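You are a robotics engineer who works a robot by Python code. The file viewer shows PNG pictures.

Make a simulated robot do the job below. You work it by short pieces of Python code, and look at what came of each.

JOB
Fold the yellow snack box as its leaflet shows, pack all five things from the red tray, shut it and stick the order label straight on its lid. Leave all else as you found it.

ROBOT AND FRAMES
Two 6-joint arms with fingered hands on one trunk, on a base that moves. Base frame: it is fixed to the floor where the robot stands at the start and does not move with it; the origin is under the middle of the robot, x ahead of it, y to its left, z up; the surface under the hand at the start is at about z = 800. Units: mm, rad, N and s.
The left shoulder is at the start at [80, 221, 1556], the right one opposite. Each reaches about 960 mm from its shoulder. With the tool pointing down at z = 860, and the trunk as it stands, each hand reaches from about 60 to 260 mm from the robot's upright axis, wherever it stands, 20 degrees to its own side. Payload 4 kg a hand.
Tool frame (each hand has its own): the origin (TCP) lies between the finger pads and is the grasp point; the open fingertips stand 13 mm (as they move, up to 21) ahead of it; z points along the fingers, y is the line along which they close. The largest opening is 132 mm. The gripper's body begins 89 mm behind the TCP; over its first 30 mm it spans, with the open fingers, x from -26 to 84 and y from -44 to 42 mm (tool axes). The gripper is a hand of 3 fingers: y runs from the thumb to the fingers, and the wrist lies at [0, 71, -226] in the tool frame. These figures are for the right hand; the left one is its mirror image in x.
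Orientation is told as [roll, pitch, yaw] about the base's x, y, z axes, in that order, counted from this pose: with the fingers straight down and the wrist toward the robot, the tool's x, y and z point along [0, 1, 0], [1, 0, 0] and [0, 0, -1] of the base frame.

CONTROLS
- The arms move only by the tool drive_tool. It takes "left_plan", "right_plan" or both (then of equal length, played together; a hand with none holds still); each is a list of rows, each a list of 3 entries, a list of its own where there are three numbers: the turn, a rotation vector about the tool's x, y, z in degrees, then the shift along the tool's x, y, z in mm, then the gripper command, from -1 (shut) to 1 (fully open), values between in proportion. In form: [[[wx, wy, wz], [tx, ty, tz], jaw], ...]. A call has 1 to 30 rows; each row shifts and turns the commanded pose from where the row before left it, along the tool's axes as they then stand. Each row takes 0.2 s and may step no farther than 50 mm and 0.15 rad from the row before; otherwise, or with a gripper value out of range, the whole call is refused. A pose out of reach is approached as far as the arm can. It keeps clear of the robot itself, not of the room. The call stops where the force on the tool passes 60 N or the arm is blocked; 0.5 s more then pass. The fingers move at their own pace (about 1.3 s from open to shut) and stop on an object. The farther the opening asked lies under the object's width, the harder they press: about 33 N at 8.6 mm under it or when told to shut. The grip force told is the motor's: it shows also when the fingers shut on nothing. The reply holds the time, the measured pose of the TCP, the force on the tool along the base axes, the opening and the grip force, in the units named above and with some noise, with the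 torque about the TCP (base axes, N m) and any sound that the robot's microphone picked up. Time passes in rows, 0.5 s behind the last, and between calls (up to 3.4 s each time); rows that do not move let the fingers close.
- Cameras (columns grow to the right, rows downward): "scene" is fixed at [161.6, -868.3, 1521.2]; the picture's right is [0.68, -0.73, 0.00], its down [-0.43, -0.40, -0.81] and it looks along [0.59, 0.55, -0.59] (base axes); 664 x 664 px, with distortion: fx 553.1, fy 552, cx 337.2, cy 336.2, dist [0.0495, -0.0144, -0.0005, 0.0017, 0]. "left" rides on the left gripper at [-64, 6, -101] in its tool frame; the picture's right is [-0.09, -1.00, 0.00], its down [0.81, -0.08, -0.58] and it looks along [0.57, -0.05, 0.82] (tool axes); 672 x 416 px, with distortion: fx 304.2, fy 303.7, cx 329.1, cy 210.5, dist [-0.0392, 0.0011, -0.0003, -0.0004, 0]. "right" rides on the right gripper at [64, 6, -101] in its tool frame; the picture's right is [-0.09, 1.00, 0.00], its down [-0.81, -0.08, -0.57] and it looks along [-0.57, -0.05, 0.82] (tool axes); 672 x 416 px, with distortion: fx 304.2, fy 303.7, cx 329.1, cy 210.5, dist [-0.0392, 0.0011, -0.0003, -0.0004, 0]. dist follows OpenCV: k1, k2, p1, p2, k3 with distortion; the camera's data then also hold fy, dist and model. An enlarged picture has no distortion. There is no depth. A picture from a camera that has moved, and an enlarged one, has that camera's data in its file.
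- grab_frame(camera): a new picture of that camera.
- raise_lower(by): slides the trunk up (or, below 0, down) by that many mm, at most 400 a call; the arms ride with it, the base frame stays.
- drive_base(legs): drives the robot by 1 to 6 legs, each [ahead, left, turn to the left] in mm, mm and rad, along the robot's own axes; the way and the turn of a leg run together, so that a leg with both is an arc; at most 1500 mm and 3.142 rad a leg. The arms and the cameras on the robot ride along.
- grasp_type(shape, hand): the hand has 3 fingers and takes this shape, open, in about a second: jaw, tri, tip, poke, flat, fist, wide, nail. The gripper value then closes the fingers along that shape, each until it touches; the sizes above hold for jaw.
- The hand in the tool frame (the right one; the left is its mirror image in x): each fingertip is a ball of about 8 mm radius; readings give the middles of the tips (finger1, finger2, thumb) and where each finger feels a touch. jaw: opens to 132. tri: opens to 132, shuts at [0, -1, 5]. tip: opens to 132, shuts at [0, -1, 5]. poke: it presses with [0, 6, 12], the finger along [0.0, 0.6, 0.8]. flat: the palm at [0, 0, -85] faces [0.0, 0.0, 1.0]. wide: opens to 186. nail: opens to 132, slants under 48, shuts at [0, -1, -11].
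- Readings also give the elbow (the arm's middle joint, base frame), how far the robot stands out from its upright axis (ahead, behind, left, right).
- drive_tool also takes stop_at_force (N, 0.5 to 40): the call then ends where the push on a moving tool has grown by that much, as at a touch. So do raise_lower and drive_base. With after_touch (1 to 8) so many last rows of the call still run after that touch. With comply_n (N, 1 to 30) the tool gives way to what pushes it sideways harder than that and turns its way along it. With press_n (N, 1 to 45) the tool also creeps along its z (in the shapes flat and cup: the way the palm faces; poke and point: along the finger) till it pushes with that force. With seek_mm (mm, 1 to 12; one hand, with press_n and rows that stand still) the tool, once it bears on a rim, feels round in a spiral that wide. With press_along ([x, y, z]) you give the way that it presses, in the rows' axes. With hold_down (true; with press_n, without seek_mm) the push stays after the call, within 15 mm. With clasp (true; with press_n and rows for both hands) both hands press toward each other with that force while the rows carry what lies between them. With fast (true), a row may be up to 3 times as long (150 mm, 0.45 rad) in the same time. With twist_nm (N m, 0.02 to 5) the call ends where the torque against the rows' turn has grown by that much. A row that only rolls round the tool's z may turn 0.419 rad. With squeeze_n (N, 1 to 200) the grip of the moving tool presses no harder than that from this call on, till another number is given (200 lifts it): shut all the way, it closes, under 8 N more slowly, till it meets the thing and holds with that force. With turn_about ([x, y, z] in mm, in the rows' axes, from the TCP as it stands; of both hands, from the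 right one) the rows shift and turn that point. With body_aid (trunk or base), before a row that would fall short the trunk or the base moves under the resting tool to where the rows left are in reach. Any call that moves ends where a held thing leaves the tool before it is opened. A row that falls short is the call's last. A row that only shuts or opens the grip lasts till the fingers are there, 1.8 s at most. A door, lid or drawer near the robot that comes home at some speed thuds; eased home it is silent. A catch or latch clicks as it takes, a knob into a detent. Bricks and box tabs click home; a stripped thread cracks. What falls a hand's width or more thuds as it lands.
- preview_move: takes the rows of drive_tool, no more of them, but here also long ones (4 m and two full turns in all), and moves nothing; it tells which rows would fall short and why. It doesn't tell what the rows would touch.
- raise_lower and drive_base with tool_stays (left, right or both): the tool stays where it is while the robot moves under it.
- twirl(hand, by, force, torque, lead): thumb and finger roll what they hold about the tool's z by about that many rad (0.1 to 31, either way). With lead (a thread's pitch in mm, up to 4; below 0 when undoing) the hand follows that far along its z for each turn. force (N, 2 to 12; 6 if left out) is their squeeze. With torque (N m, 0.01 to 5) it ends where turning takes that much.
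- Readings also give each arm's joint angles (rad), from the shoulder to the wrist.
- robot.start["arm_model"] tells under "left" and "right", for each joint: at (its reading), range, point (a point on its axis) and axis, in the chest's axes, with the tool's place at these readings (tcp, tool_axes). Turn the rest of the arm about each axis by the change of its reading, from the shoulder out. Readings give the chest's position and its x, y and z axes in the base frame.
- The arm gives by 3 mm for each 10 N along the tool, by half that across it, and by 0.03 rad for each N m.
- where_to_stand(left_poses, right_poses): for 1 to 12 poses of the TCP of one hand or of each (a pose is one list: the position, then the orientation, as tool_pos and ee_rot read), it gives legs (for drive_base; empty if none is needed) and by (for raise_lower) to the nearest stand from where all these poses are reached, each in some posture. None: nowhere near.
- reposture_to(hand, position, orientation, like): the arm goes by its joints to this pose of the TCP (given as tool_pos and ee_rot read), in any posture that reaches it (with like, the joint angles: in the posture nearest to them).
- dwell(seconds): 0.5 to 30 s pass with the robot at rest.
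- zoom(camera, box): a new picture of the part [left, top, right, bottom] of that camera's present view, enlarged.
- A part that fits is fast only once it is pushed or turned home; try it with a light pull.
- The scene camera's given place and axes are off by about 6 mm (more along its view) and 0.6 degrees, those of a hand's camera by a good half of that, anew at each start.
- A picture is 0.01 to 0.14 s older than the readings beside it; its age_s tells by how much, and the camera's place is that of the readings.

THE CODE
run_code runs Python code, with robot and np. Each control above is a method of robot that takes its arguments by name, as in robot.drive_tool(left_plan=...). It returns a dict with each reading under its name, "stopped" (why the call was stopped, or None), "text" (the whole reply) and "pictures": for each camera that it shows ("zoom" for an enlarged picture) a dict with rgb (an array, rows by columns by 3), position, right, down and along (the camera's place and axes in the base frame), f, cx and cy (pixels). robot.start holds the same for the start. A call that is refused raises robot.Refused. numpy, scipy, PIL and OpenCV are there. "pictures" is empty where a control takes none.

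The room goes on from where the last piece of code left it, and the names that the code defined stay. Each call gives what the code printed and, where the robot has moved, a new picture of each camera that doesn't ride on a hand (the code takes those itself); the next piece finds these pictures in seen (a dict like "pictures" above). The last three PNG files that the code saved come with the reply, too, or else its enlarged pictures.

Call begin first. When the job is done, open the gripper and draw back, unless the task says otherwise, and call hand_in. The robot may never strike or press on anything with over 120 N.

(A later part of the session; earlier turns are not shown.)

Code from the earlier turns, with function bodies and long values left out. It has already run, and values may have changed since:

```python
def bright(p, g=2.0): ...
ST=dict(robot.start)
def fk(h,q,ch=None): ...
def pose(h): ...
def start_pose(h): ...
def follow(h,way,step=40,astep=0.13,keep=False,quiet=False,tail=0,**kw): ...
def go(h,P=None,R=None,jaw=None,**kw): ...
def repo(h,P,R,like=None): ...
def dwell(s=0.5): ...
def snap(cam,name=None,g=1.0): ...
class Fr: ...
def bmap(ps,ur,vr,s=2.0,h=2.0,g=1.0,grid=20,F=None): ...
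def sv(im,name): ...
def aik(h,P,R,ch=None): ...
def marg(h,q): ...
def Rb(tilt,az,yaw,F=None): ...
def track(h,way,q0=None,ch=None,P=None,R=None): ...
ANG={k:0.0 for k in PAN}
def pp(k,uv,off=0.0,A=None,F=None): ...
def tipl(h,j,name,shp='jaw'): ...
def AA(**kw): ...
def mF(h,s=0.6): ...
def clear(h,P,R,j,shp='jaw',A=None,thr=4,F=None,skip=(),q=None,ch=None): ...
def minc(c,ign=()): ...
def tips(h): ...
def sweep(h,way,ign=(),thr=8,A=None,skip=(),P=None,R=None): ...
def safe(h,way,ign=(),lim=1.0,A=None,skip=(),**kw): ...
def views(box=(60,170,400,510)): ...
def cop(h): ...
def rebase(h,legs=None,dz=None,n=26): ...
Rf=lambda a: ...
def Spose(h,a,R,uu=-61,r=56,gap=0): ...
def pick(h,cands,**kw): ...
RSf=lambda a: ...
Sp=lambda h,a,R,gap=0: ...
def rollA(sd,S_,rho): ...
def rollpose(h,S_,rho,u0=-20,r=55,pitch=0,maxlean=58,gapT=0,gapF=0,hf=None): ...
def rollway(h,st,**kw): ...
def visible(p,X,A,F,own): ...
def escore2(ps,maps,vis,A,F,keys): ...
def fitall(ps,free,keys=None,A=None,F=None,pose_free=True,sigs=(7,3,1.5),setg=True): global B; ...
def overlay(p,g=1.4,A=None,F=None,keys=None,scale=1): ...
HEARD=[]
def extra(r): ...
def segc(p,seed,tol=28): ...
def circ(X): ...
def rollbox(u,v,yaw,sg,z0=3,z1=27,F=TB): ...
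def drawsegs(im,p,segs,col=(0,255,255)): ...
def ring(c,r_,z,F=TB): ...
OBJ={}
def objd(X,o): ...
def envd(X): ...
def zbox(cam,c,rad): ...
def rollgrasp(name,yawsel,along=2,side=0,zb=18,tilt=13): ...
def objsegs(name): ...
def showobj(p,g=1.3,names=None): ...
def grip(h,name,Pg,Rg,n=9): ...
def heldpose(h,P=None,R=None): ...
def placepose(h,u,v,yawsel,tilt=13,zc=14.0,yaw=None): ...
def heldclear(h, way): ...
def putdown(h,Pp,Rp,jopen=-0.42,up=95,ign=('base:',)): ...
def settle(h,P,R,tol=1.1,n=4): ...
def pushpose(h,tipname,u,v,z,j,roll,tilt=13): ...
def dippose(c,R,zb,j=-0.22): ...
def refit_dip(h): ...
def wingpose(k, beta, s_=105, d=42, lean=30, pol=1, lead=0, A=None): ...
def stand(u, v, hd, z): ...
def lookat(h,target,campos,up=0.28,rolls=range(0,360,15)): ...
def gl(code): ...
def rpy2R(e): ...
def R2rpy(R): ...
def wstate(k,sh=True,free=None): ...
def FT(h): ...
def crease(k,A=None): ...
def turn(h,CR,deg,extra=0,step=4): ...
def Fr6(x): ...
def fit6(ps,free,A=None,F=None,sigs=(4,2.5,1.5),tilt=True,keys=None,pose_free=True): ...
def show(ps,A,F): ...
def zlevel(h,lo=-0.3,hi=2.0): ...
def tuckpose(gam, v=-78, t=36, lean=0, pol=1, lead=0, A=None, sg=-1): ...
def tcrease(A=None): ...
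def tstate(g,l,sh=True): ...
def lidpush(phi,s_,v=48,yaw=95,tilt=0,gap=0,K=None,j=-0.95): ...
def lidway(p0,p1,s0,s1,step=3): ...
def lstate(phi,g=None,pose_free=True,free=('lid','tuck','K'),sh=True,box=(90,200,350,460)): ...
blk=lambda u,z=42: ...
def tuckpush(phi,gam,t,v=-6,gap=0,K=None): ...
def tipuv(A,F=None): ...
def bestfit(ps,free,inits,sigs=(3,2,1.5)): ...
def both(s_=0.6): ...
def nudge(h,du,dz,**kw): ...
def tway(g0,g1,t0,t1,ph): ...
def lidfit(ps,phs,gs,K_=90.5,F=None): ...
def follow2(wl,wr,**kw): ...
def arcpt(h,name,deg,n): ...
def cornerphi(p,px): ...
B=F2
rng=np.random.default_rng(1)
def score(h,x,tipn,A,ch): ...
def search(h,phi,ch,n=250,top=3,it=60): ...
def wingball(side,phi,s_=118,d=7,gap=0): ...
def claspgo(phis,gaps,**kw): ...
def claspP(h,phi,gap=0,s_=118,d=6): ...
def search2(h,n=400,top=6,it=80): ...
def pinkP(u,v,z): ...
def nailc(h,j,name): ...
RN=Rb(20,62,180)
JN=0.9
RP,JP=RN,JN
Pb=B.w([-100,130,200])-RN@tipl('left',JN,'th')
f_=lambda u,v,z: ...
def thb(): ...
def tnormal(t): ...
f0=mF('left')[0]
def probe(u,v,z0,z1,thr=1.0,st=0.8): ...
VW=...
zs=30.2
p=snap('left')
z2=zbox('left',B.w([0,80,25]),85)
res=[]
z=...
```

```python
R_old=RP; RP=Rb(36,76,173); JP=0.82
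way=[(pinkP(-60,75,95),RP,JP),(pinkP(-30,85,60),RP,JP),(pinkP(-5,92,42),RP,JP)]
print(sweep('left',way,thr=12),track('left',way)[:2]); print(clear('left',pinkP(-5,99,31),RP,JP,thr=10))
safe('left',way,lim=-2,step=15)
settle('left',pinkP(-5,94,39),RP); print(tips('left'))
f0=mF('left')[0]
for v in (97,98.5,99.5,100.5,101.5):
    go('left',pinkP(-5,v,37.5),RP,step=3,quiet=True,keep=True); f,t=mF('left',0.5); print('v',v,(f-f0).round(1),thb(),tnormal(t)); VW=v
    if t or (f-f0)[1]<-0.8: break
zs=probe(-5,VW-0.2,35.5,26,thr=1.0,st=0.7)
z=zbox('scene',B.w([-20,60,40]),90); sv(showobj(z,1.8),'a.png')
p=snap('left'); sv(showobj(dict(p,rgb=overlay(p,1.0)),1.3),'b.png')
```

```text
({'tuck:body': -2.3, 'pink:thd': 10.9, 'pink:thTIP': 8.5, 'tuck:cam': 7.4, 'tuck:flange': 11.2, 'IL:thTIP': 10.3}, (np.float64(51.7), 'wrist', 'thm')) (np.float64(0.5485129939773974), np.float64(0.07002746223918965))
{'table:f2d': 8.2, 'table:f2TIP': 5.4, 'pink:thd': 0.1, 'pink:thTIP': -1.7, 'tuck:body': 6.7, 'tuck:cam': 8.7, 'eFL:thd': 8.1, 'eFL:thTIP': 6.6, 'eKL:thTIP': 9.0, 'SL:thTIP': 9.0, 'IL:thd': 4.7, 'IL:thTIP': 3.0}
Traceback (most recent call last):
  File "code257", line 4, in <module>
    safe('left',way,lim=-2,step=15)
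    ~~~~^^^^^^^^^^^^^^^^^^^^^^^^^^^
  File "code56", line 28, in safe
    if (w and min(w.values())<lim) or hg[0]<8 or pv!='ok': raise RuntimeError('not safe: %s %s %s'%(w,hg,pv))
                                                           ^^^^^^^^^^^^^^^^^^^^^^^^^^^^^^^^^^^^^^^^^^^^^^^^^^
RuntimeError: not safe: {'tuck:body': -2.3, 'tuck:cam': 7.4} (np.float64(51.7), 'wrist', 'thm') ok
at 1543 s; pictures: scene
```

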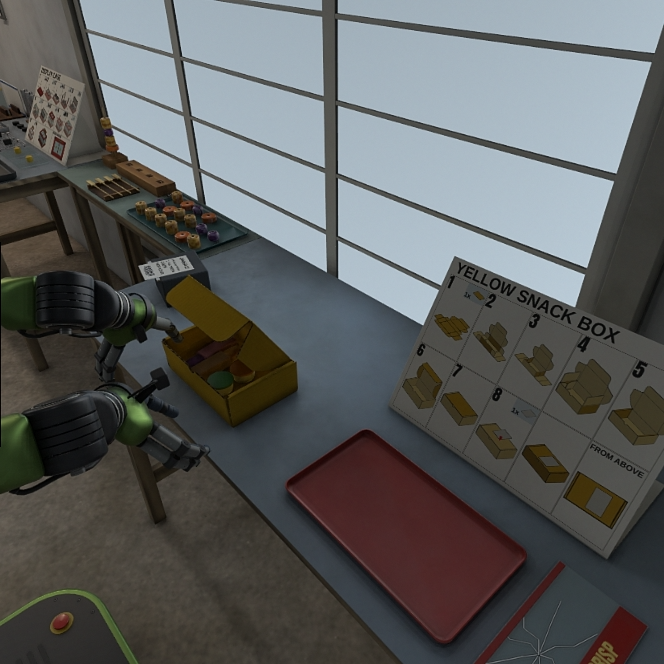

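```python
way=[(pinkP(-60,75,95),RP,JP),(pinkP(-34,85,60),RP,JP),(pinkP(-22,96,38),RP,JP)]
print(sweep('left',way,thr=12)); safe('left',way,lim=2,step=15)
settle('left',pinkP(-16,96,37),RP); print(tips('left'))
f0=mF('left')[0]
for v in (97.5,99,100,101,102):
    go('left',pinkP(-10,v,36.5),RP,step=3,quiet=True,keep=True); f,t=mF('left',0.5); print('v',v,(f-f0).round(1),thb(),tnormal(t)); VW=v
    if t or (f-f0)[1]<-0.8: break
go('left',pinkP(-6,VW-0.3,35.5),RP,step=3,quiet=True,keep=True)
for z in np.arange(34.5,27,-0.7):
    go('left',pinkP(-6,VW-0.2,z),RP,quiet=True,keep=True); f,t=mF('left',0.5); f=f-f0; print(round(z,1),f.round(1),thb(),tnormal(t)); zs=z
    if f[2]>1.0: break
z=zbox('scene',B.w([-20,60,40]),90); sv(showobj(z,1.8),'a.png')
p=snap('left'); sv(showobj(dict(p,rgb=overlay(p,1.0)),1.3),'b.png')
```

```text
({'tuck:body': 11.3, 'IL:thd': 7.9, 'IL:thTIP': 6.2, 'pink:thd': 7.1, 'pink:thTIP': 4.8, 'eFL:thd': 10.8, 'eFL:thTIP': 9.2}, (np.float64(49.5), 'wrist', 'thm'))
  L [553.1 -22.  836.2] [-35.5   3.8 167.5] F [-0.6  0.1 -0.3] w 120.6 g 0.1 q [-0.62  0.09  0.    1.25  2.16  1.02  0.68]
settled [-0.3  0.4  1.4]
[[-150.34  127.11   34.08]
 [-152.58  107.96   20.63]
 [ -15.99   95.49   38.03]]
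v 97.5 [-0.2  0.2 -0.9] [-10.4  98.   36.7] None
v 99 [ 0.1 -0.2 -0.7] [-11.6  98.3  36.7] None
v 100 [-0.6 -0.8 -0.6] [-10.9 101.   36.8] [-0.2  8.1 -0.4]
34.5 [-0.6  0.1 -0.2] [-5.  99.9 36. ] [ 2.3  1.2 -5.7]
33.8 [-0.8  0.3  2.4] [-5.6 98.8 35. ] [ 7.2 -1.  -7.9]
at 1553 s; pictures: scene, a.png, b.png
```

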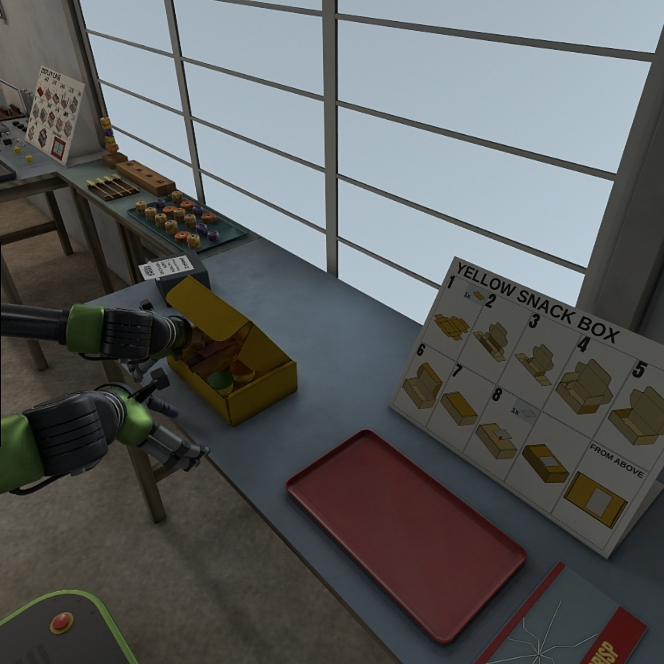

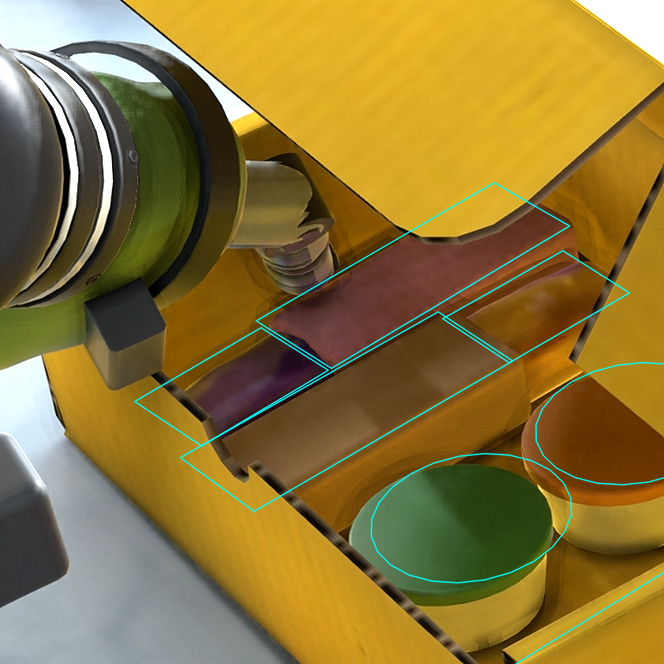

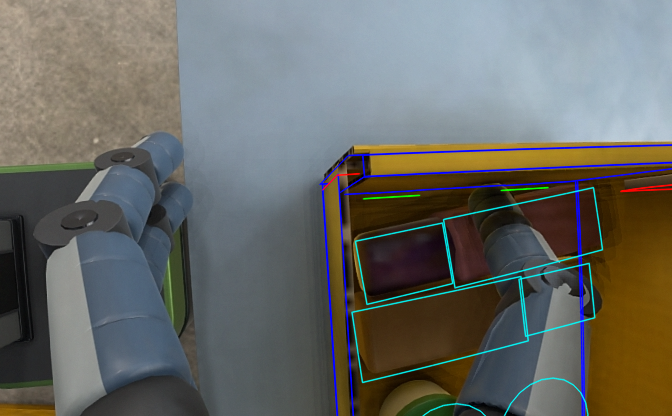

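```python
go('left',pinkP(-10,97,38),RP,step=3,quiet=True,keep=True)
safe('left',[(pinkP(-24,94,40),RP,JP),(pinkP(-36,85,60),RP,JP),(pinkP(-62,75,95),RP,JP),(pinkP(-100,110,140),RN,JN)],lim=-1,step=15)
c=lookat('right',B.w([0,-85,25]),B.w([-135,-85,225])); print(len(c))
Pr,Rr=pose('right')
pick('right',[[(Pr+np.array([0,0,30.]),None,1.0)]+w for w in c[:8]],lim=6)
dwell(0.6)
p=snap('right'); sv(showobj(dict(p,rgb=overlay(p,1.0)),1.3),'a.png')
z2=zbox('right',B.w([0,-60,25]),110); sv(bmap([z2],(-80,80),(-125,20),s=4,h=25.5,g=1.6),'b.png')
z=zbox('scene',B.w([-10,0,60]),160); sv(overlay(z,1.6),'c.png')
```

```text
L [473.9  -0.  937. ] [-17.9   9.7 174.4] F [ 0.2  0.3 -0.1] w 124.6 g 0.0 q [-0.61 -0.26  0.    1.96  2.4   1.15  0.61]
5
  R [ 541.5 -201.6  910.1] [  52.7    5.1 -104.6] F [ 0.2 -0.5 -0.3] w 131.6 g 0.0 q [-0.41 -0.31  0.    1.73  0.72 -0.36  1.3 ]
at 1559 s; pictures: scene, a.png, b.png, c.png
```

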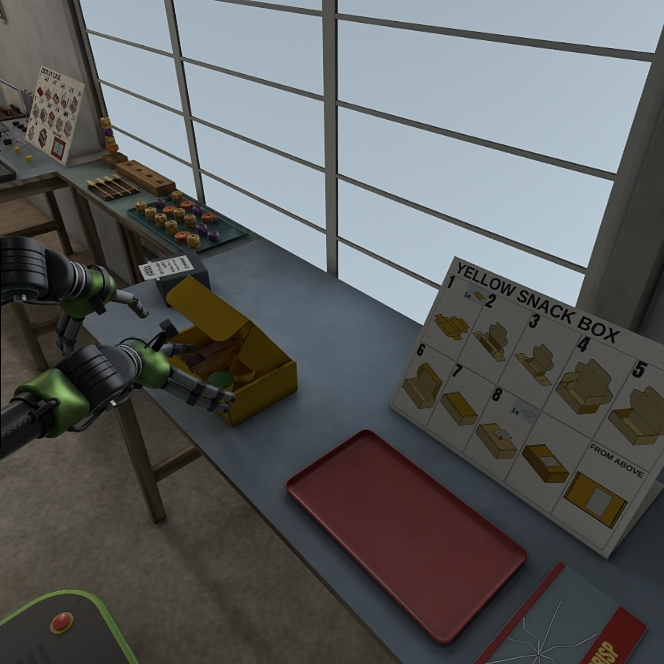

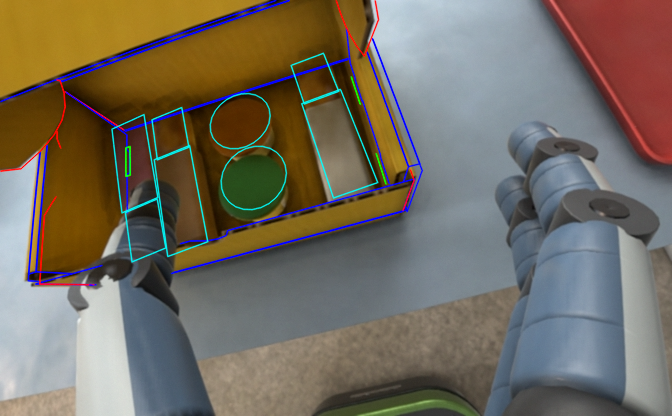

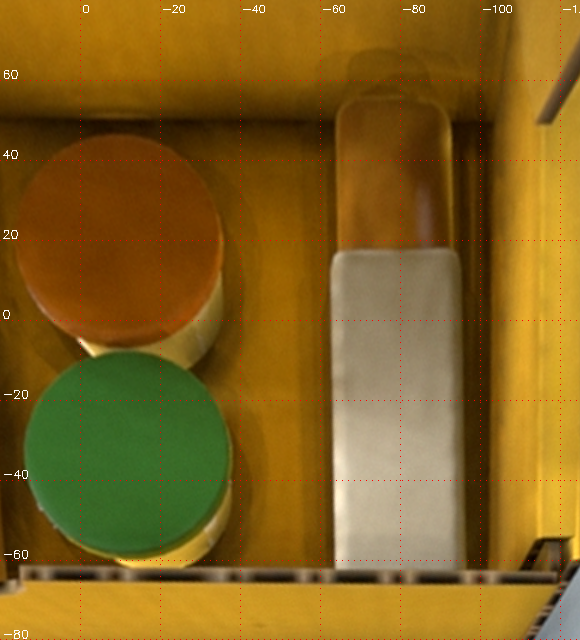

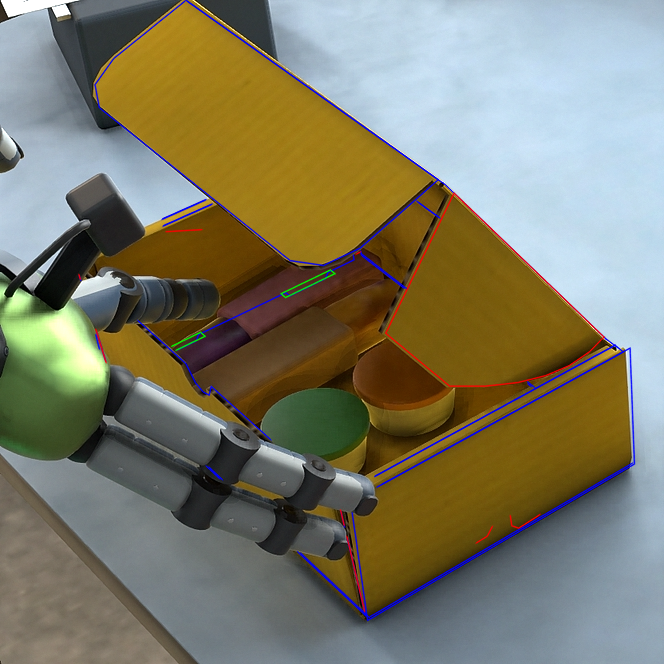

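```python
Pr,Rr=pose('right')
safe('right',[(Pr+B.R@np.array([-50,-10,10]),Rr,1.0),(B.w([-180,-160,125]),Rb(40,0,-100),0.2)],lim=6)
safe('left',[(Pb,RN,0.9)],lim=6)
LP=dict(v=14,yaw=90,tilt=-2)
Pc_=B.w([-90,190,240]); Rc_=Rb(15,0,100); qc=min(aik('left',Pc_,Rc_),key=lambda q:q[5]); q0=np.array(ST['left_joint angles']); print(q0.round(2),qc.round(2))
worst=99
for t in np.linspace(0,1,11):
    q=q0+(qc-q0)*t; o=fk('left',q); worst=min(worst,minc(clear('left',o[0],o[1],1.0,thr=80,q=q))[0]); 
print('worst',worst)
if worst>25:
    repo('left',Pc_,Rc_,like=qc)
    P1,R1,A1,nm=lidpush(32,112,gap=12,**LP); print(nm,B.b(P1))
    way=[(B.w([-20,60,270]),R1,-0.95),(P1+B.R@np.array([15,0,60]),R1,-0.95),(P1,R1,-0.95)]
    print(sweep('left',way,thr=15)); safe('left',way,lim=5); settle('left',P1,R1)
ps=views((60,130,400,470)); out=fitall(ps[:1],('lid','tuck'),pose_free=False,setg=False)
sv(overlay(ps[0]),'a.png'); sv(overlay(ps[1]),'b.png'); sv(overlay(ps[2]),'c.png')
```

```text
R [ 440.6 -276.3  926.6] [  39.5    6.1 -102.1] F [0.3 0.3 1.8] w 78.9 g 0.1 q [ 0.01 -0.54  0.    2.03  0.94 -0.92  1.09]
  L [473.8  10.3 992.3] [-17.5   9.3 174.3] F [-0.4  0.4 -0.6] w 124.6 g 0.1 q [-0.57 -0.26  0.    2.13  2.47  1.25  0.47]
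[-0.57 -0.26  0.    2.13  2.47  1.25  0.47] [ 0.13  0.01  0.    2.06  0.74 -1.71  1.77]
worst 52.2
  L [ 559.7   65.2 1039.7] [-14.7   2.5  95.4] F [-0.6 -0.1 -0.6] w 124.7 g 0.1 q [ 0.12 -0.01  0.    2.08  0.74 -1.71  1.78]
f2TIP [ 43.31   6.   182.53]
({'lid:f2d': 13.1, 'lid:f2TIP': 12.0}, (np.float64(229.6), 'thm', 'thTIP'))
  L [ 678.8 -128.7  983.8] [ 1.8  0.1 85.5] F [ 0.1 -0.1  0.1] w 12.5 g 0.0 q [-0.24  0.57  0.    1.12  0.68 -1.53  1.85]
settled [-0.4 -0.3 -0.3]
fit Fr(635.1,-131.6,-4.35) [-5.66 -1.97] {'lid': 30.4, 'tuck': 74.7} score 89
at 1572 s; pictures: scene, a.png, b.png, c.png
```

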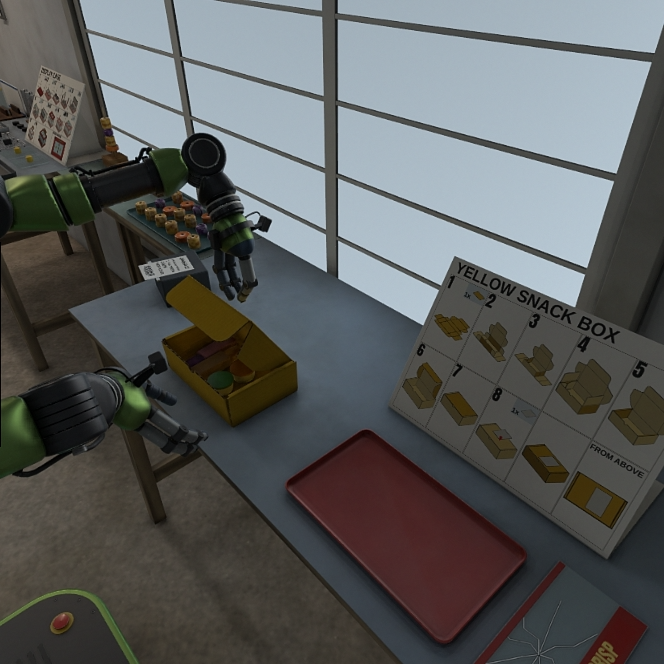

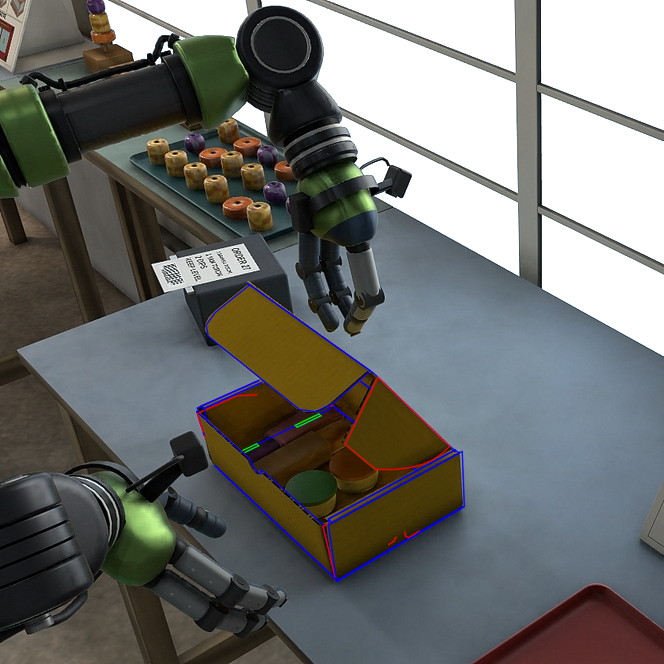

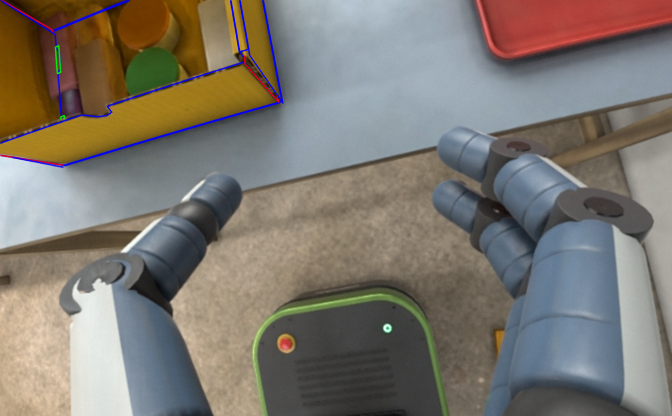

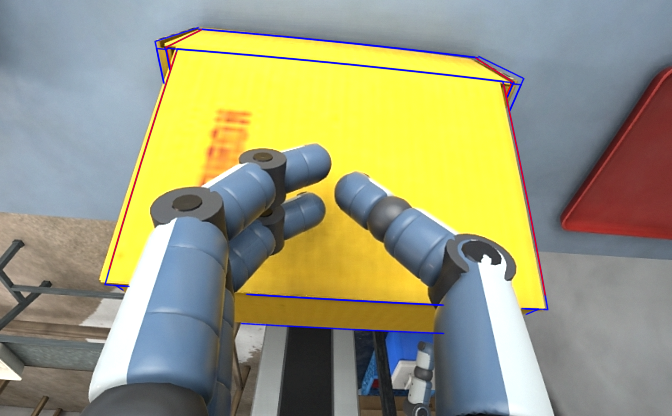

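```python
f0=mF('left')[0]
follow('left',[lidpush(32,112,gap=1,**LP)[:2]],step=4,quiet=True,keep=True)
for a,b,s0,s1 in ((32,42,112,95),(42,50,95,70),(50,55,70,45)):
    follow('left',lidway(a,b,s0,s1,step=1.5),step=5,quiet=True,keep=True); f,t=mF('left',0.5); print(b,(f-f0).round(1),t)
    if np.linalg.norm(f-f0)>8: break
ps=views((60,170,400,510)); A,F=fitall(ps,('lid','tuck'),A=AA(lid=54),pose_free=True,setg=False)
sv(overlay(ps[0],A=A,F=F),'a.png'); sv(overlay(ps[1],A=A,F=F),'b.png'); sv(overlay(ps[2],A=A,F=F),'c.png')
```

```text
42 [-0.   0.2  0.6] 
50 [0.8 0.  1.6] left_touch: [-, [16.4, 8.4, 13.5], -]
55 [0.1 0.1 3.4] left_touch: [-, [15.7, 7.9, 13.6], -]
fit Fr(633.5,-133.2,-5.67) [-7.16 -3.66] {'lid': 69.0, 'tuck': 66.9} score 100
at 1580 s; pictures: scene, a.png, b.png, c.png
```

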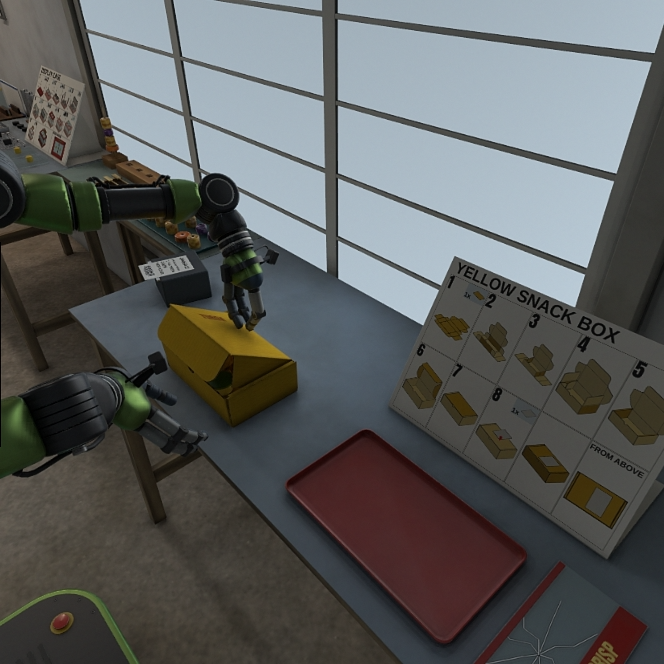

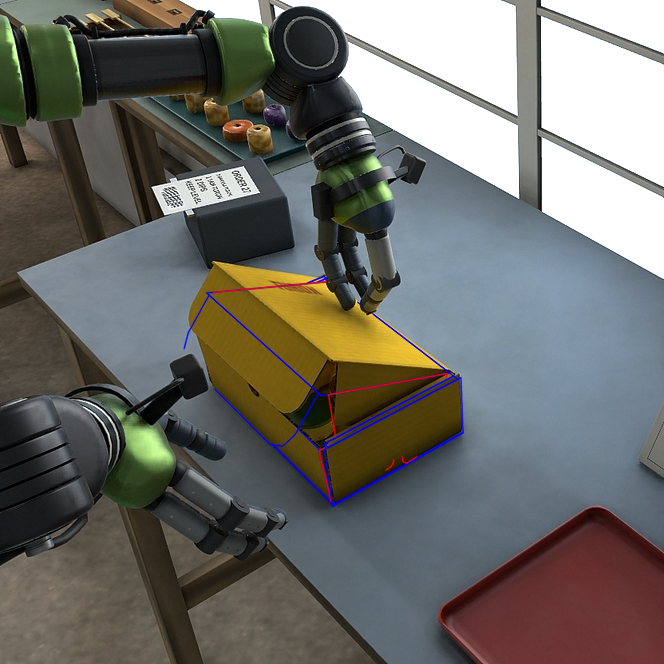

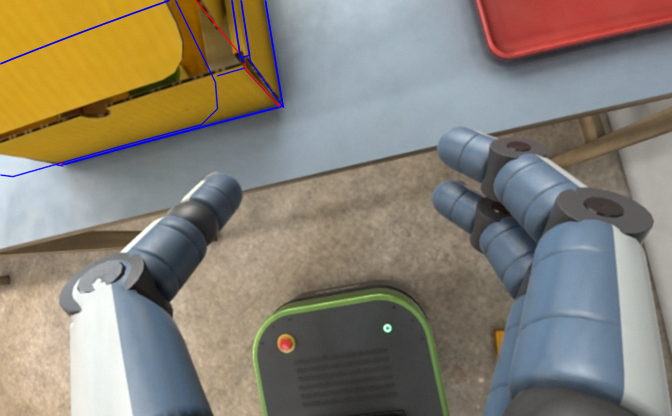

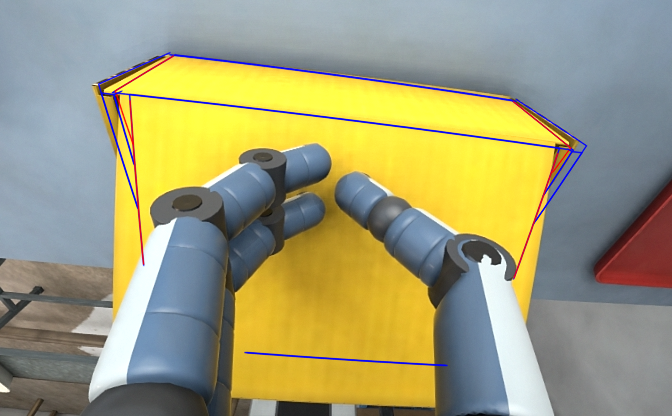

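```python
print(cornerphi(ps[0],(333,361)))
A,F=fitall(ps,('lid','tuck','K'),A=AA(lid=56,tuck=77),pose_free=False,setg=False,sigs=(2,1.5))
A,F=fitall(ps,('lid','tuck','K'),A=A,pose_free=True,setg=False,sigs=(1.5,))
print(tipuv(A,F))
sv(overlay(ps[0],A=A,F=F),'a.png'); sv(overlay(ps[1],A=A,F=F),'b.png'); sv(overlay(ps[2],A=A,F=F),'c.png')
```

```text
(array([ -51.6, -105.5,  148.9]), np.float64(58.9))
fit Fr(635.1,-131.6,-4.35) [-5.66 -1.97] {'lid': 56.3, 'tuck': 76.7, 'K': 92.0} score 111
fit Fr(634.0,-131.4,-4.95) [-6.8  -1.87] {'lid': 55.8, 'tuck': 78.0, 'K': 92.0} score 126
(array([-96. , 103.8]), array([-77.8,  72.7]))
at 1580 s; pictures: a.png, b.png, c.png
```

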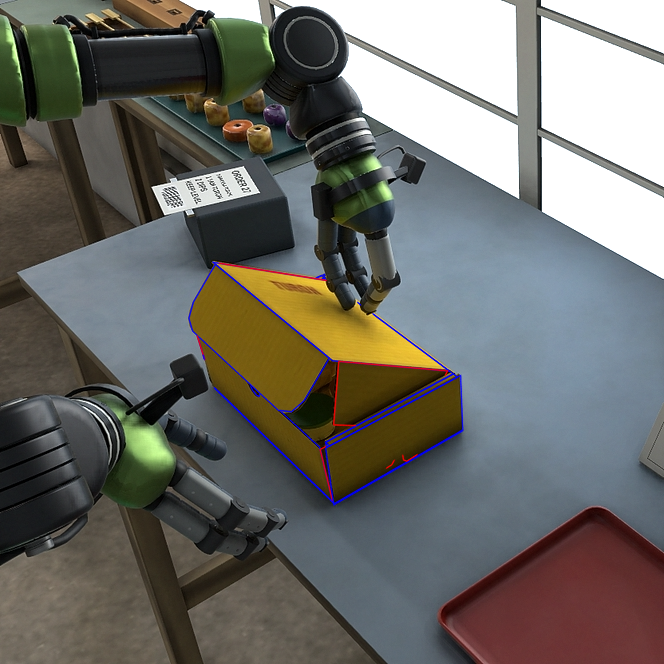

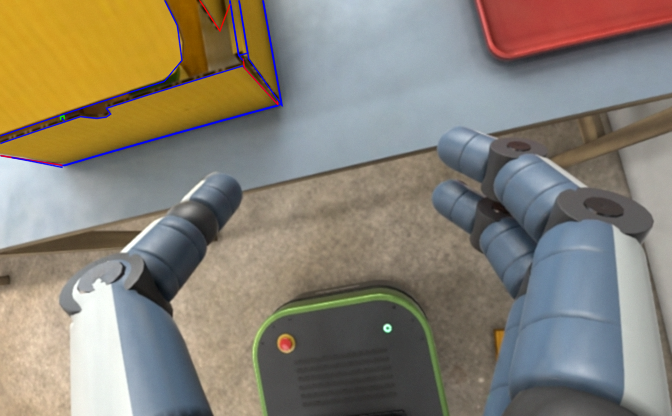

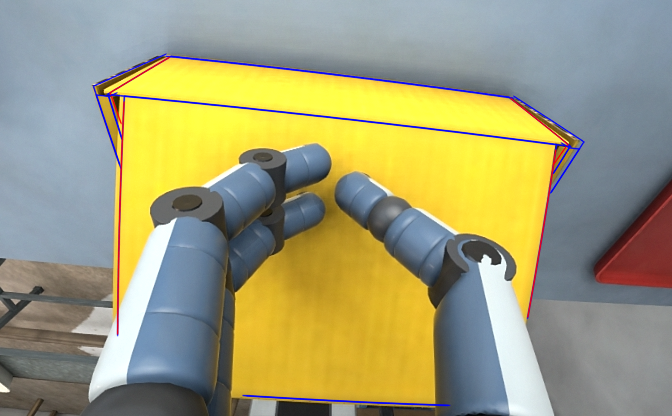

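```python
B=F; ANG.update(lid=55.8,tuck=78,K=92)
HG=pp('K',[(146.5,0)],0)[0]; AX=-B.R[:,1]; print(B.b(HG)); RT=Rb(30,0,-115); JT=0.2
ph=57.8
P0=tuckpush(ph,78,56,v=2,gap=14)[0]
way=[(P0+B.R@np.array([-40,-10,10]),RT,JT),(P0,RT,JT)]
print(sweep('right',way,thr=15)); safe('right',way,lim=5); settle('right',P0,RT)
fr0,fl0=both(); print(fr0,fl0)
follow('right',[tuckpush(ph,78,56,v=2,gap=1)[:2]],step=4,quiet=True,keep=True)
for g0,g1,t0,t1 in ((78,88,56,52),(88,97,52,49),(97,104,49,46)):
    follow('right',tway(g0,g1,t0,t1,ph),step=4,quiet=True,keep=True); fr,fl=both(0.5); print(g1,fr-fr0,fl)
ps=views((60,170,400,510))
A,F=fitall(ps,('lid','tuck'),A=AA(tuck=102),pose_free=True,setg=False,sigs=(2,1.5)); print(tipuv(A,F))
sv(overlay(ps[0],A=A,F=F),'a.png'); sv(overlay(ps[1],A=A,F=F),'b.png'); sv(overlay(ps[2],A=A,F=F),'c.png')
```

```text
[72.5  -0.   72.71]
({'tuck:thTIP': 14.0}, (np.float64(126.5), 'clamp', 'thm'))
  R [ 508.5 -160.8  920.6] [  27.4   12.3 -116.9] F [-0.1  0.8  0. ] w 79.3 g 0.0 q [-0.46 -0.27  0.    1.88  0.42 -0.65  2.08]
settled [ 0.1 -0.7 -0.9]
[-0.2 -0.2  0.1] [ 1.  -0.7  2.7]
88 [-1.1 -0.6  0.6] [0.9 0.  2.5]
97 [-1.2  0.8  0.4] [1.1 0.3 2.1]
104 [-1.7  0.6  0.3] [1.5 0.1 2. ]
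fit Fr(633.6,-130.3,-4.87) [-7.26 -0.78] {'lid': 57.3, 'tuck': 102.9} score 139
(array([-72.8,  85. ]), array([-77.8,  72.7]))
at 1591 s; pictures: scene, a.png, b.png, c.png
```

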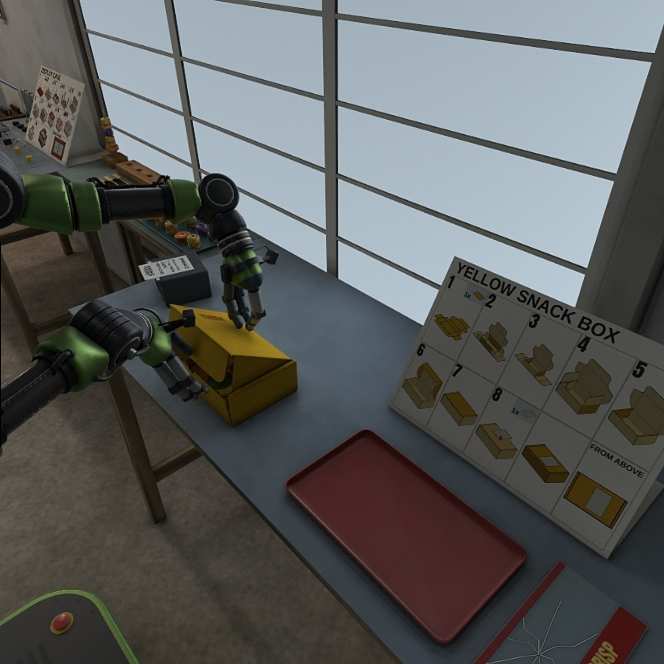

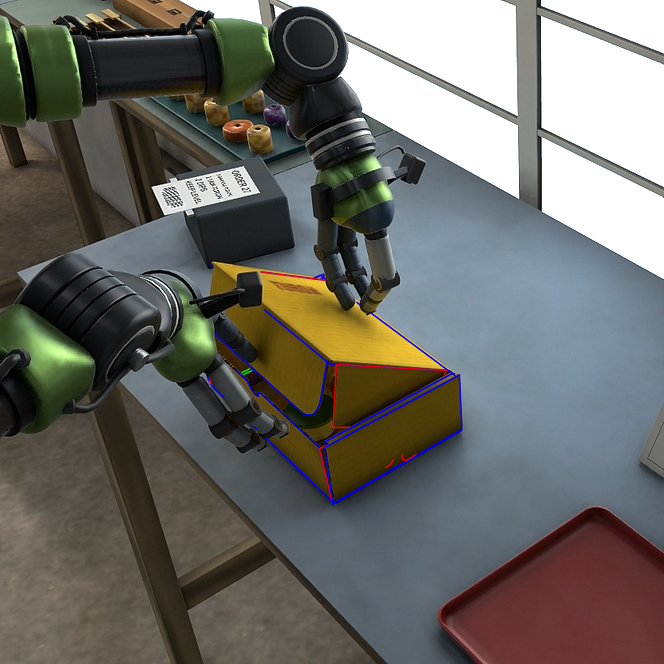

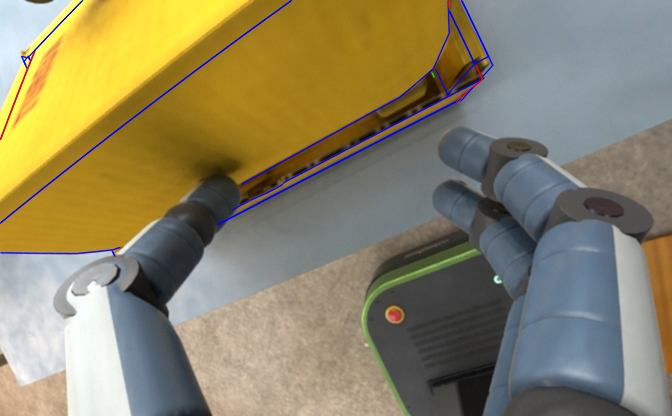

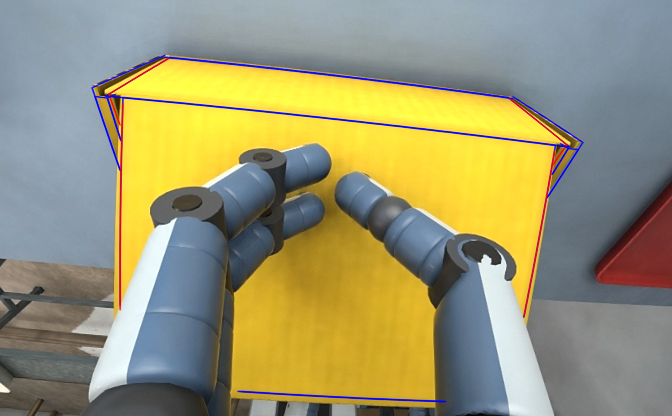

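```python
follow('right',tway(104,106.5,46,45,ph),step=4,quiet=True,keep=True)
z=zbox('right',B.w([-75,-50,80]),60); sv(overlay(z,1.2,A=AA(lid=57,tuck=105)),'a.png')
follow2(arcpt('left','f2',8,8),arcpt('right','th',8,8)); print(both(0.5))
ps=views((60,170,400,510))
A,F=fitall(ps,('lid','tuck'),A=AA(lid=65,tuck=105),pose_free=True,setg=False,sigs=(2,1.5)); print(tipuv(A,F))
sv(overlay(ps[0],A=A,F=F),'b.png'); sv(bright(ps[1],1.2),'c.png')
```

```text
(array([-2.3, -1.1,  0.5]), array([2.4, 0.5, 2.5]))
fit Fr(634.0,-129.4,-4.87) [-6.96  0.12] {'lid': 65.0, 'tuck': 106.8} score 126
(array([-68.8,  64.7]), array([-77.8,  72.7]))
at 1594 s; pictures: scene, a.png, b.png, c.png
```

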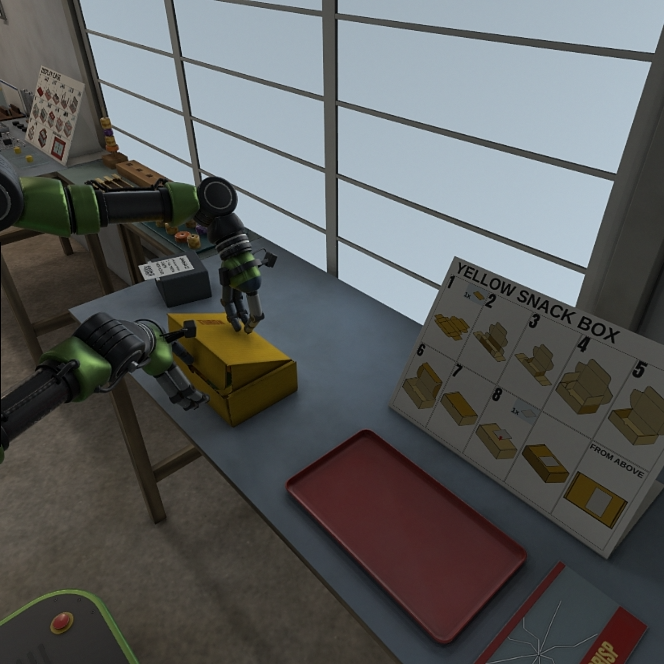

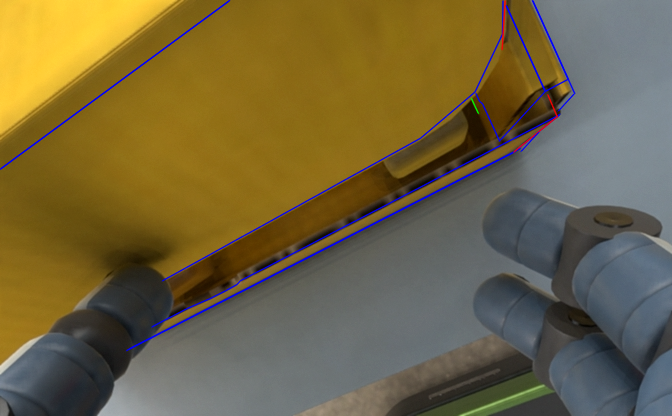

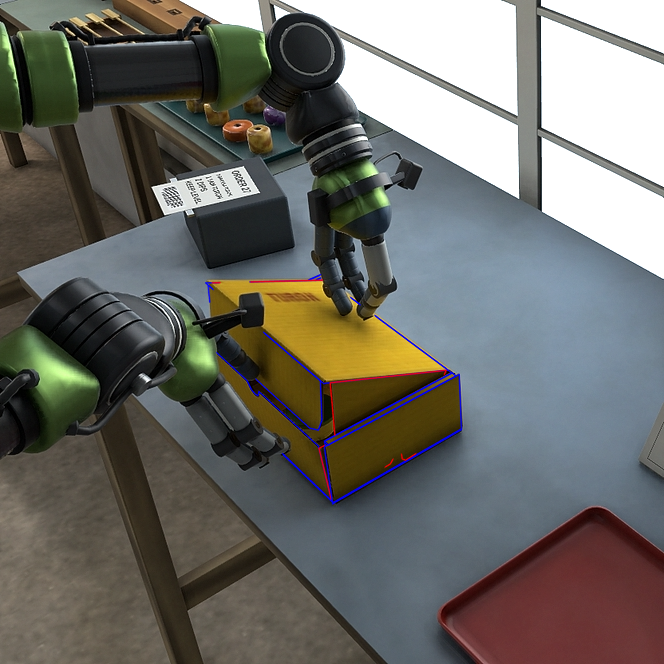

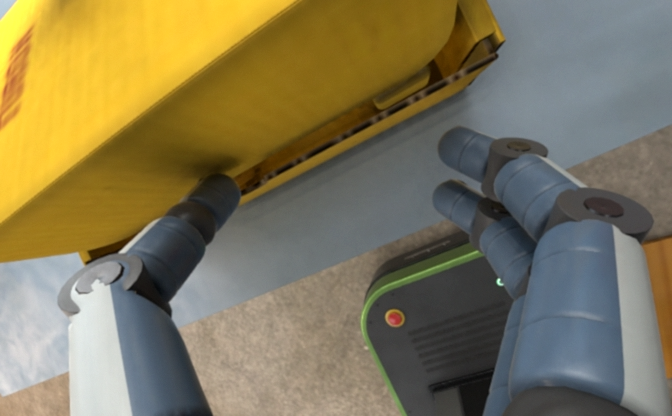

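```python
follow2(arcpt('left','f2',7,7),arcpt('right','th',2,7)); print(both(0.5))
Pr,Rr=start_pose('right')
follow('right',[(Pr+B.R@np.array([-10,0,2]),Rr),(Pr+B.R@np.array([-30,-5,8]),Rr)],step=3,quiet=True); print(both(0.5))
safe('right',[(B.w([-170,-110,140]),Rb(40,0,-100),0.2)],lim=3)
ps=views((60,170,400,510))
A,F=fitall(ps,('lid','tuck'),A=AA(lid=72,tuck=97),pose_free=True,setg=False,sigs=(2,1.5)); print(tipuv(A,F))
sv(overlay(ps[0],A=A,F=F),'a.png'); sv(overlay(ps[1],A=A,F=F),'b.png'); sv(overlay(ps[2],A=A,F=F),'c.png')
```

```text
(array([-2.5,  0.4, -0.6]), array([3.4, 0.7, 3.7]))
(array([-0.4,  0.4, -0.1]), array([2.3, 0.5, 4.3]))
  R [ 453.  -226.   938.3] [  39.6    6.5 -102.7] F [0.  1.  0.8] w 78.6 g 0.1 q [-0.26 -0.51  0.    2.04  0.76 -0.73  1.38]
fit Fr(633.7,-131.1,-5.19) [-7.14 -1.59] {'lid': 69.1, 'tuck': 96.7} score 157
(array([-79.2,  56.3]), array([-77.8,  72.7]))
at 1601 s; pictures: scene, a.png, b.png, c.png
```

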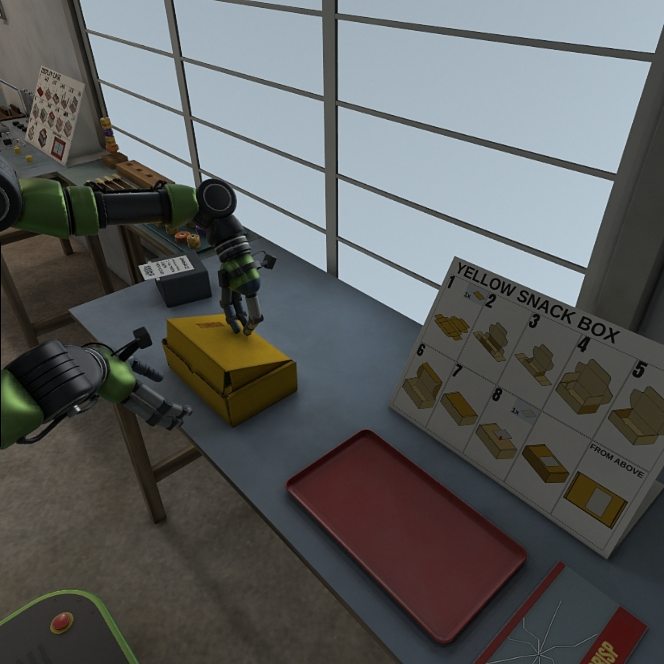

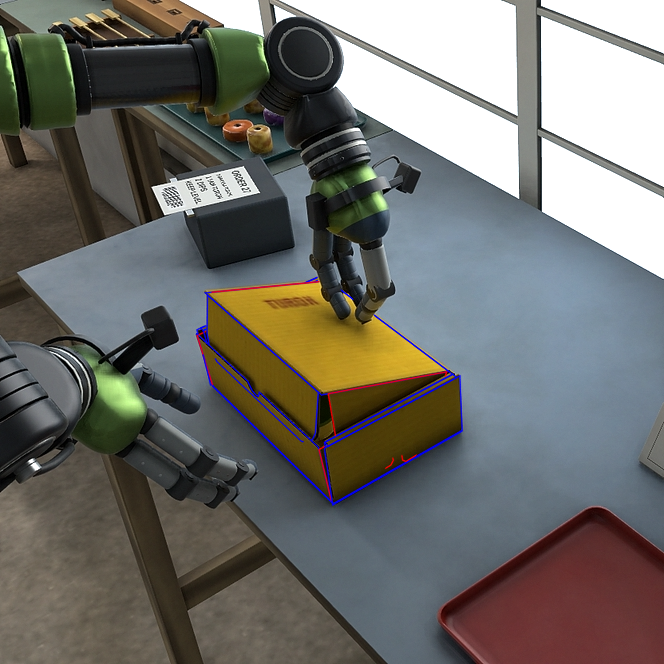

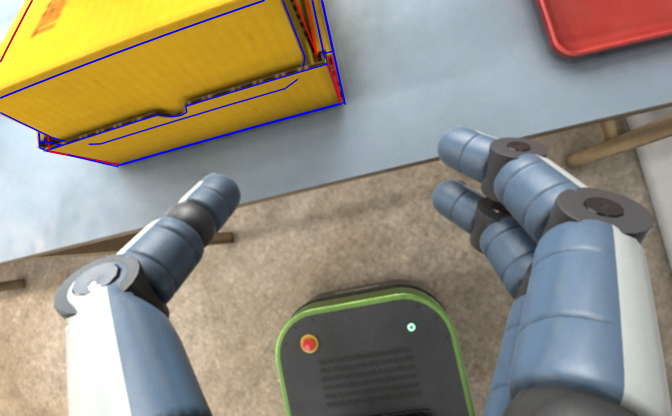

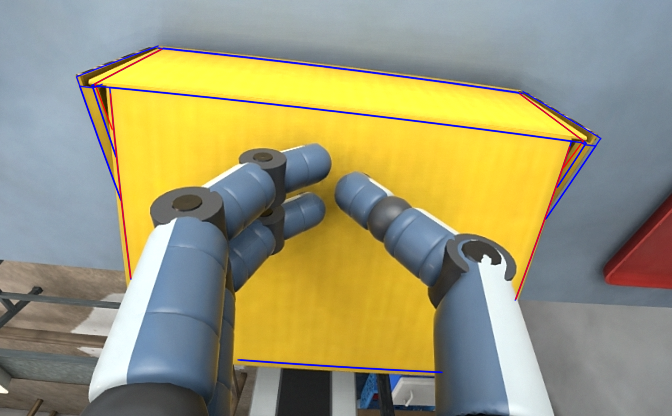

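```python
B=Fr(633.8,-130.6,-5.0,800); ANG.update(lid=69.1,tuck=96.7)
LP=dict(v=14,yaw=90,tilt=-2,gap=2)
print(B.b(start_pose('left')[0]),B.b(lidpush(71,45,**LP)[0]))
f0=np.zeros(3)
for a,b,s0,s1 in ((71,73,45,80),(73,76,80,115),(76,79,115,115),(79,82,115,115),(82,85,115,115)):
    n=6; way=[lidpush(a+(b-a)*i/n,s0+(s1-s0)*i/n,**LP)[:2] for i in range(1,n+1)]
    r=follow('left',way,step=5,quiet=True,keep=True,stop_at_force=6); f,t=mF('left',0.5); print(b,f.round(1),t)
    if r['stopped'] or np.linalg.norm(f)>7: break
ps=views((60,170,400,510))
A,F=fitall(ps,('lid','tuck'),A=AA(lid=b-2,tuck=88),pose_free=True,setg=False,sigs=(2,1.5)); print(tipuv(A,F))
sv(overlay(ps[0],A=A,F=F),'a.png'); sv(overlay(ps[1],A=A,F=F),'b.png'); sv(overlay(ps[2],A=A,F=F),'c.png')
```

```text
[ 46.81   5.7  100.62] [ 45.75   6.   101.57]
73 [1.8 0.1 1.8] left_touch: [-, [16.2, 8.9, 13.8], -]
76 [1.  0.3 1.3] left_touch: [-, [16.5, 9.8, 13.7], -]
79 [1.3 0.1 1.9] left_touch: [-, [16.4, 7.9, 15.2], -]
82 [-0.1 -0.3  1.2] left_touch: [-, [16.0, 8.0, 14.2], -]
85 [ 0.1 -0.2 -0.3] 
fit Fr(629.3,-129.5,-4.54) [-11.63  -0.3 ] {'lid': 81.9, 'tuck': 83.0} score 180
(array([-87.1,  25.1]), array([-77.8,  72.7]))
at 1614 s; pictures: scene, a.png, b.png, c.png
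```

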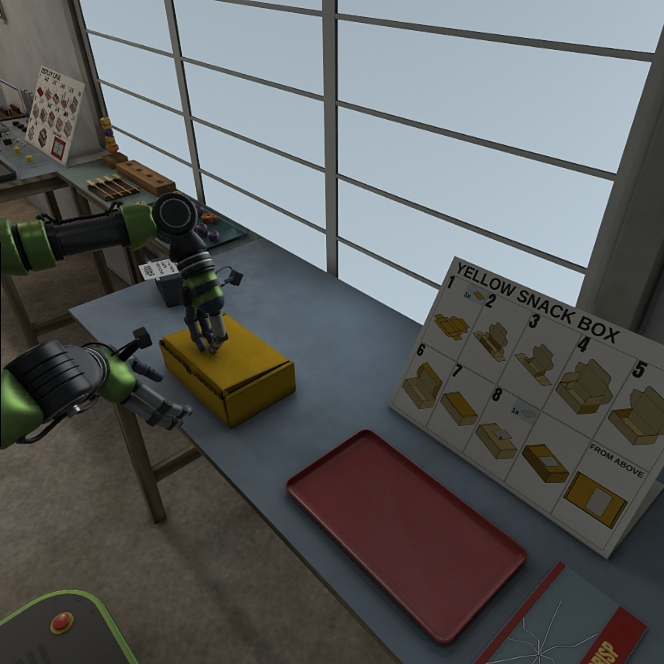

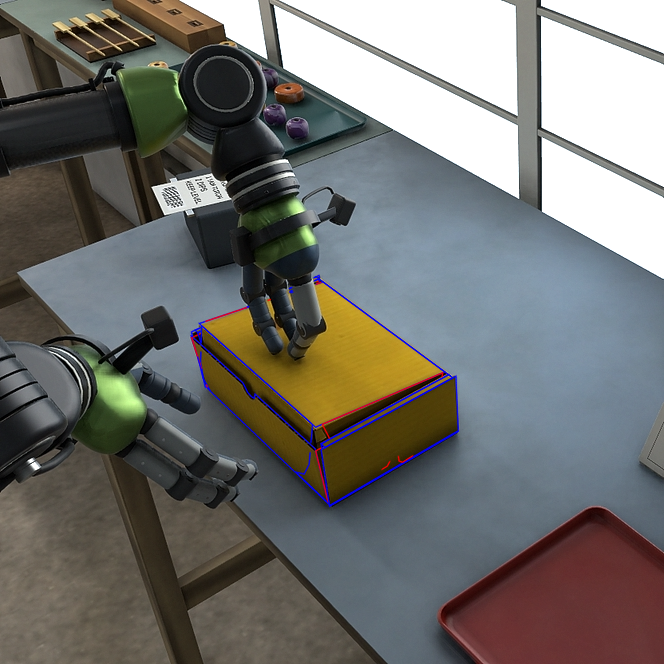

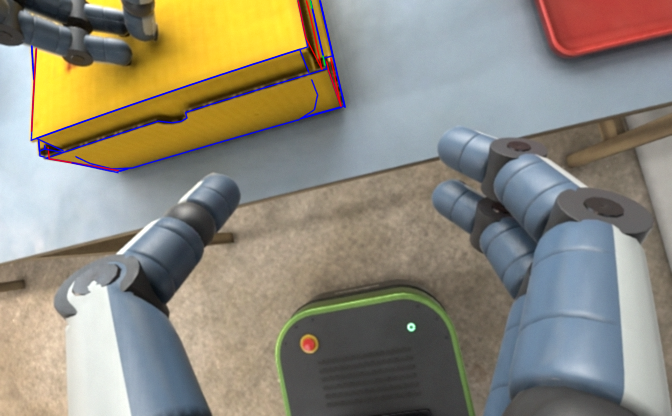

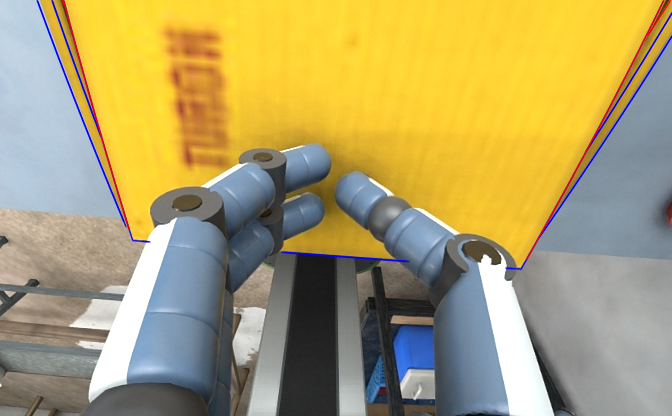

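```python
B=F; ANG.update(lid=82,tuck=88)
Pl,Rl=start_pose('left'); print(B.b(Pl))
for k in range(1,14):
    r=go('left',Pl-np.array([0,0,1.5*k]),Rl,quiet=True,keep=True); f,t=mF('left',0.5); P,R=pose('left'); print(k,B.b(P+R@tipl('left',-0.95,'f2')).round(1),f.round(1),t)
    if f[2]>4.5: break
print(HEARD[-3:])
ps=views((130,250,290,470)[0:2]+(350,470))
sv(bright(ps[0],1.4),'a.png'); sv(bright(zbox('right',B.w([-75,0,60]),130),1.1),'b.png'); sv(bright(ps[2],1.0),'c.png')
```

```text
[-24.32   5.47  97.52]
1 [-37.3  12.1  94.4] [ 0.  -0.2  0.6] left_touch: [-, [16.1, 7.9, 14.0], -]
2 [-36.3  13.1  93. ] [-0.2  0.1  0.2] left_touch: [-, [15.4, 7.1, 15.3], -]
3 [-36.6  11.8  91.5] [-0.5 -0.3  1.5] left_touch: [-, -, [5.6, -10.8, 14.9]]
4 [-35.3  12.4  88.6] [-0.5  0.3  1.4] left_touch: [-, -, [-2.4, -12.1, 14.6]]
5 [-37.1  13.6  88.6] [-0.2 -0.1  1.3] left_touch: [-, -, [-5.0, -11.9, 15.4]]
6 [-36.2  12.7  87. ] [0.1 0.2 1.6] left_touch: [[-16.0, 7.4, 14.3], -, -]
7 [-36.1  12.2  84.2] [-0.3 -0.1  1.4] left_touch: [[-15.2, 8.4, 13.8], -, -]
8 [-36.3  12.9  83. ] [ 0.3 -0.1  1.1] left_touch: [[-15.0, 7.7, 13.5], -, -]
9 [-37.1  13.   83.1] [-0.8  0.2  3.2] left_touch: [[-16.3, 7.6, 14.0], -, -]
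10 [-37.   13.2  82.9] [-2.   0.3  6.5] left_touch: [[-15.8, 8.5, 13.1], -, -]
[(774.9, 'heard: click, click'), (779.4, 'heard: click, click')]
at 1626 s; pictures: scene, a.png, b.png, c.png
```

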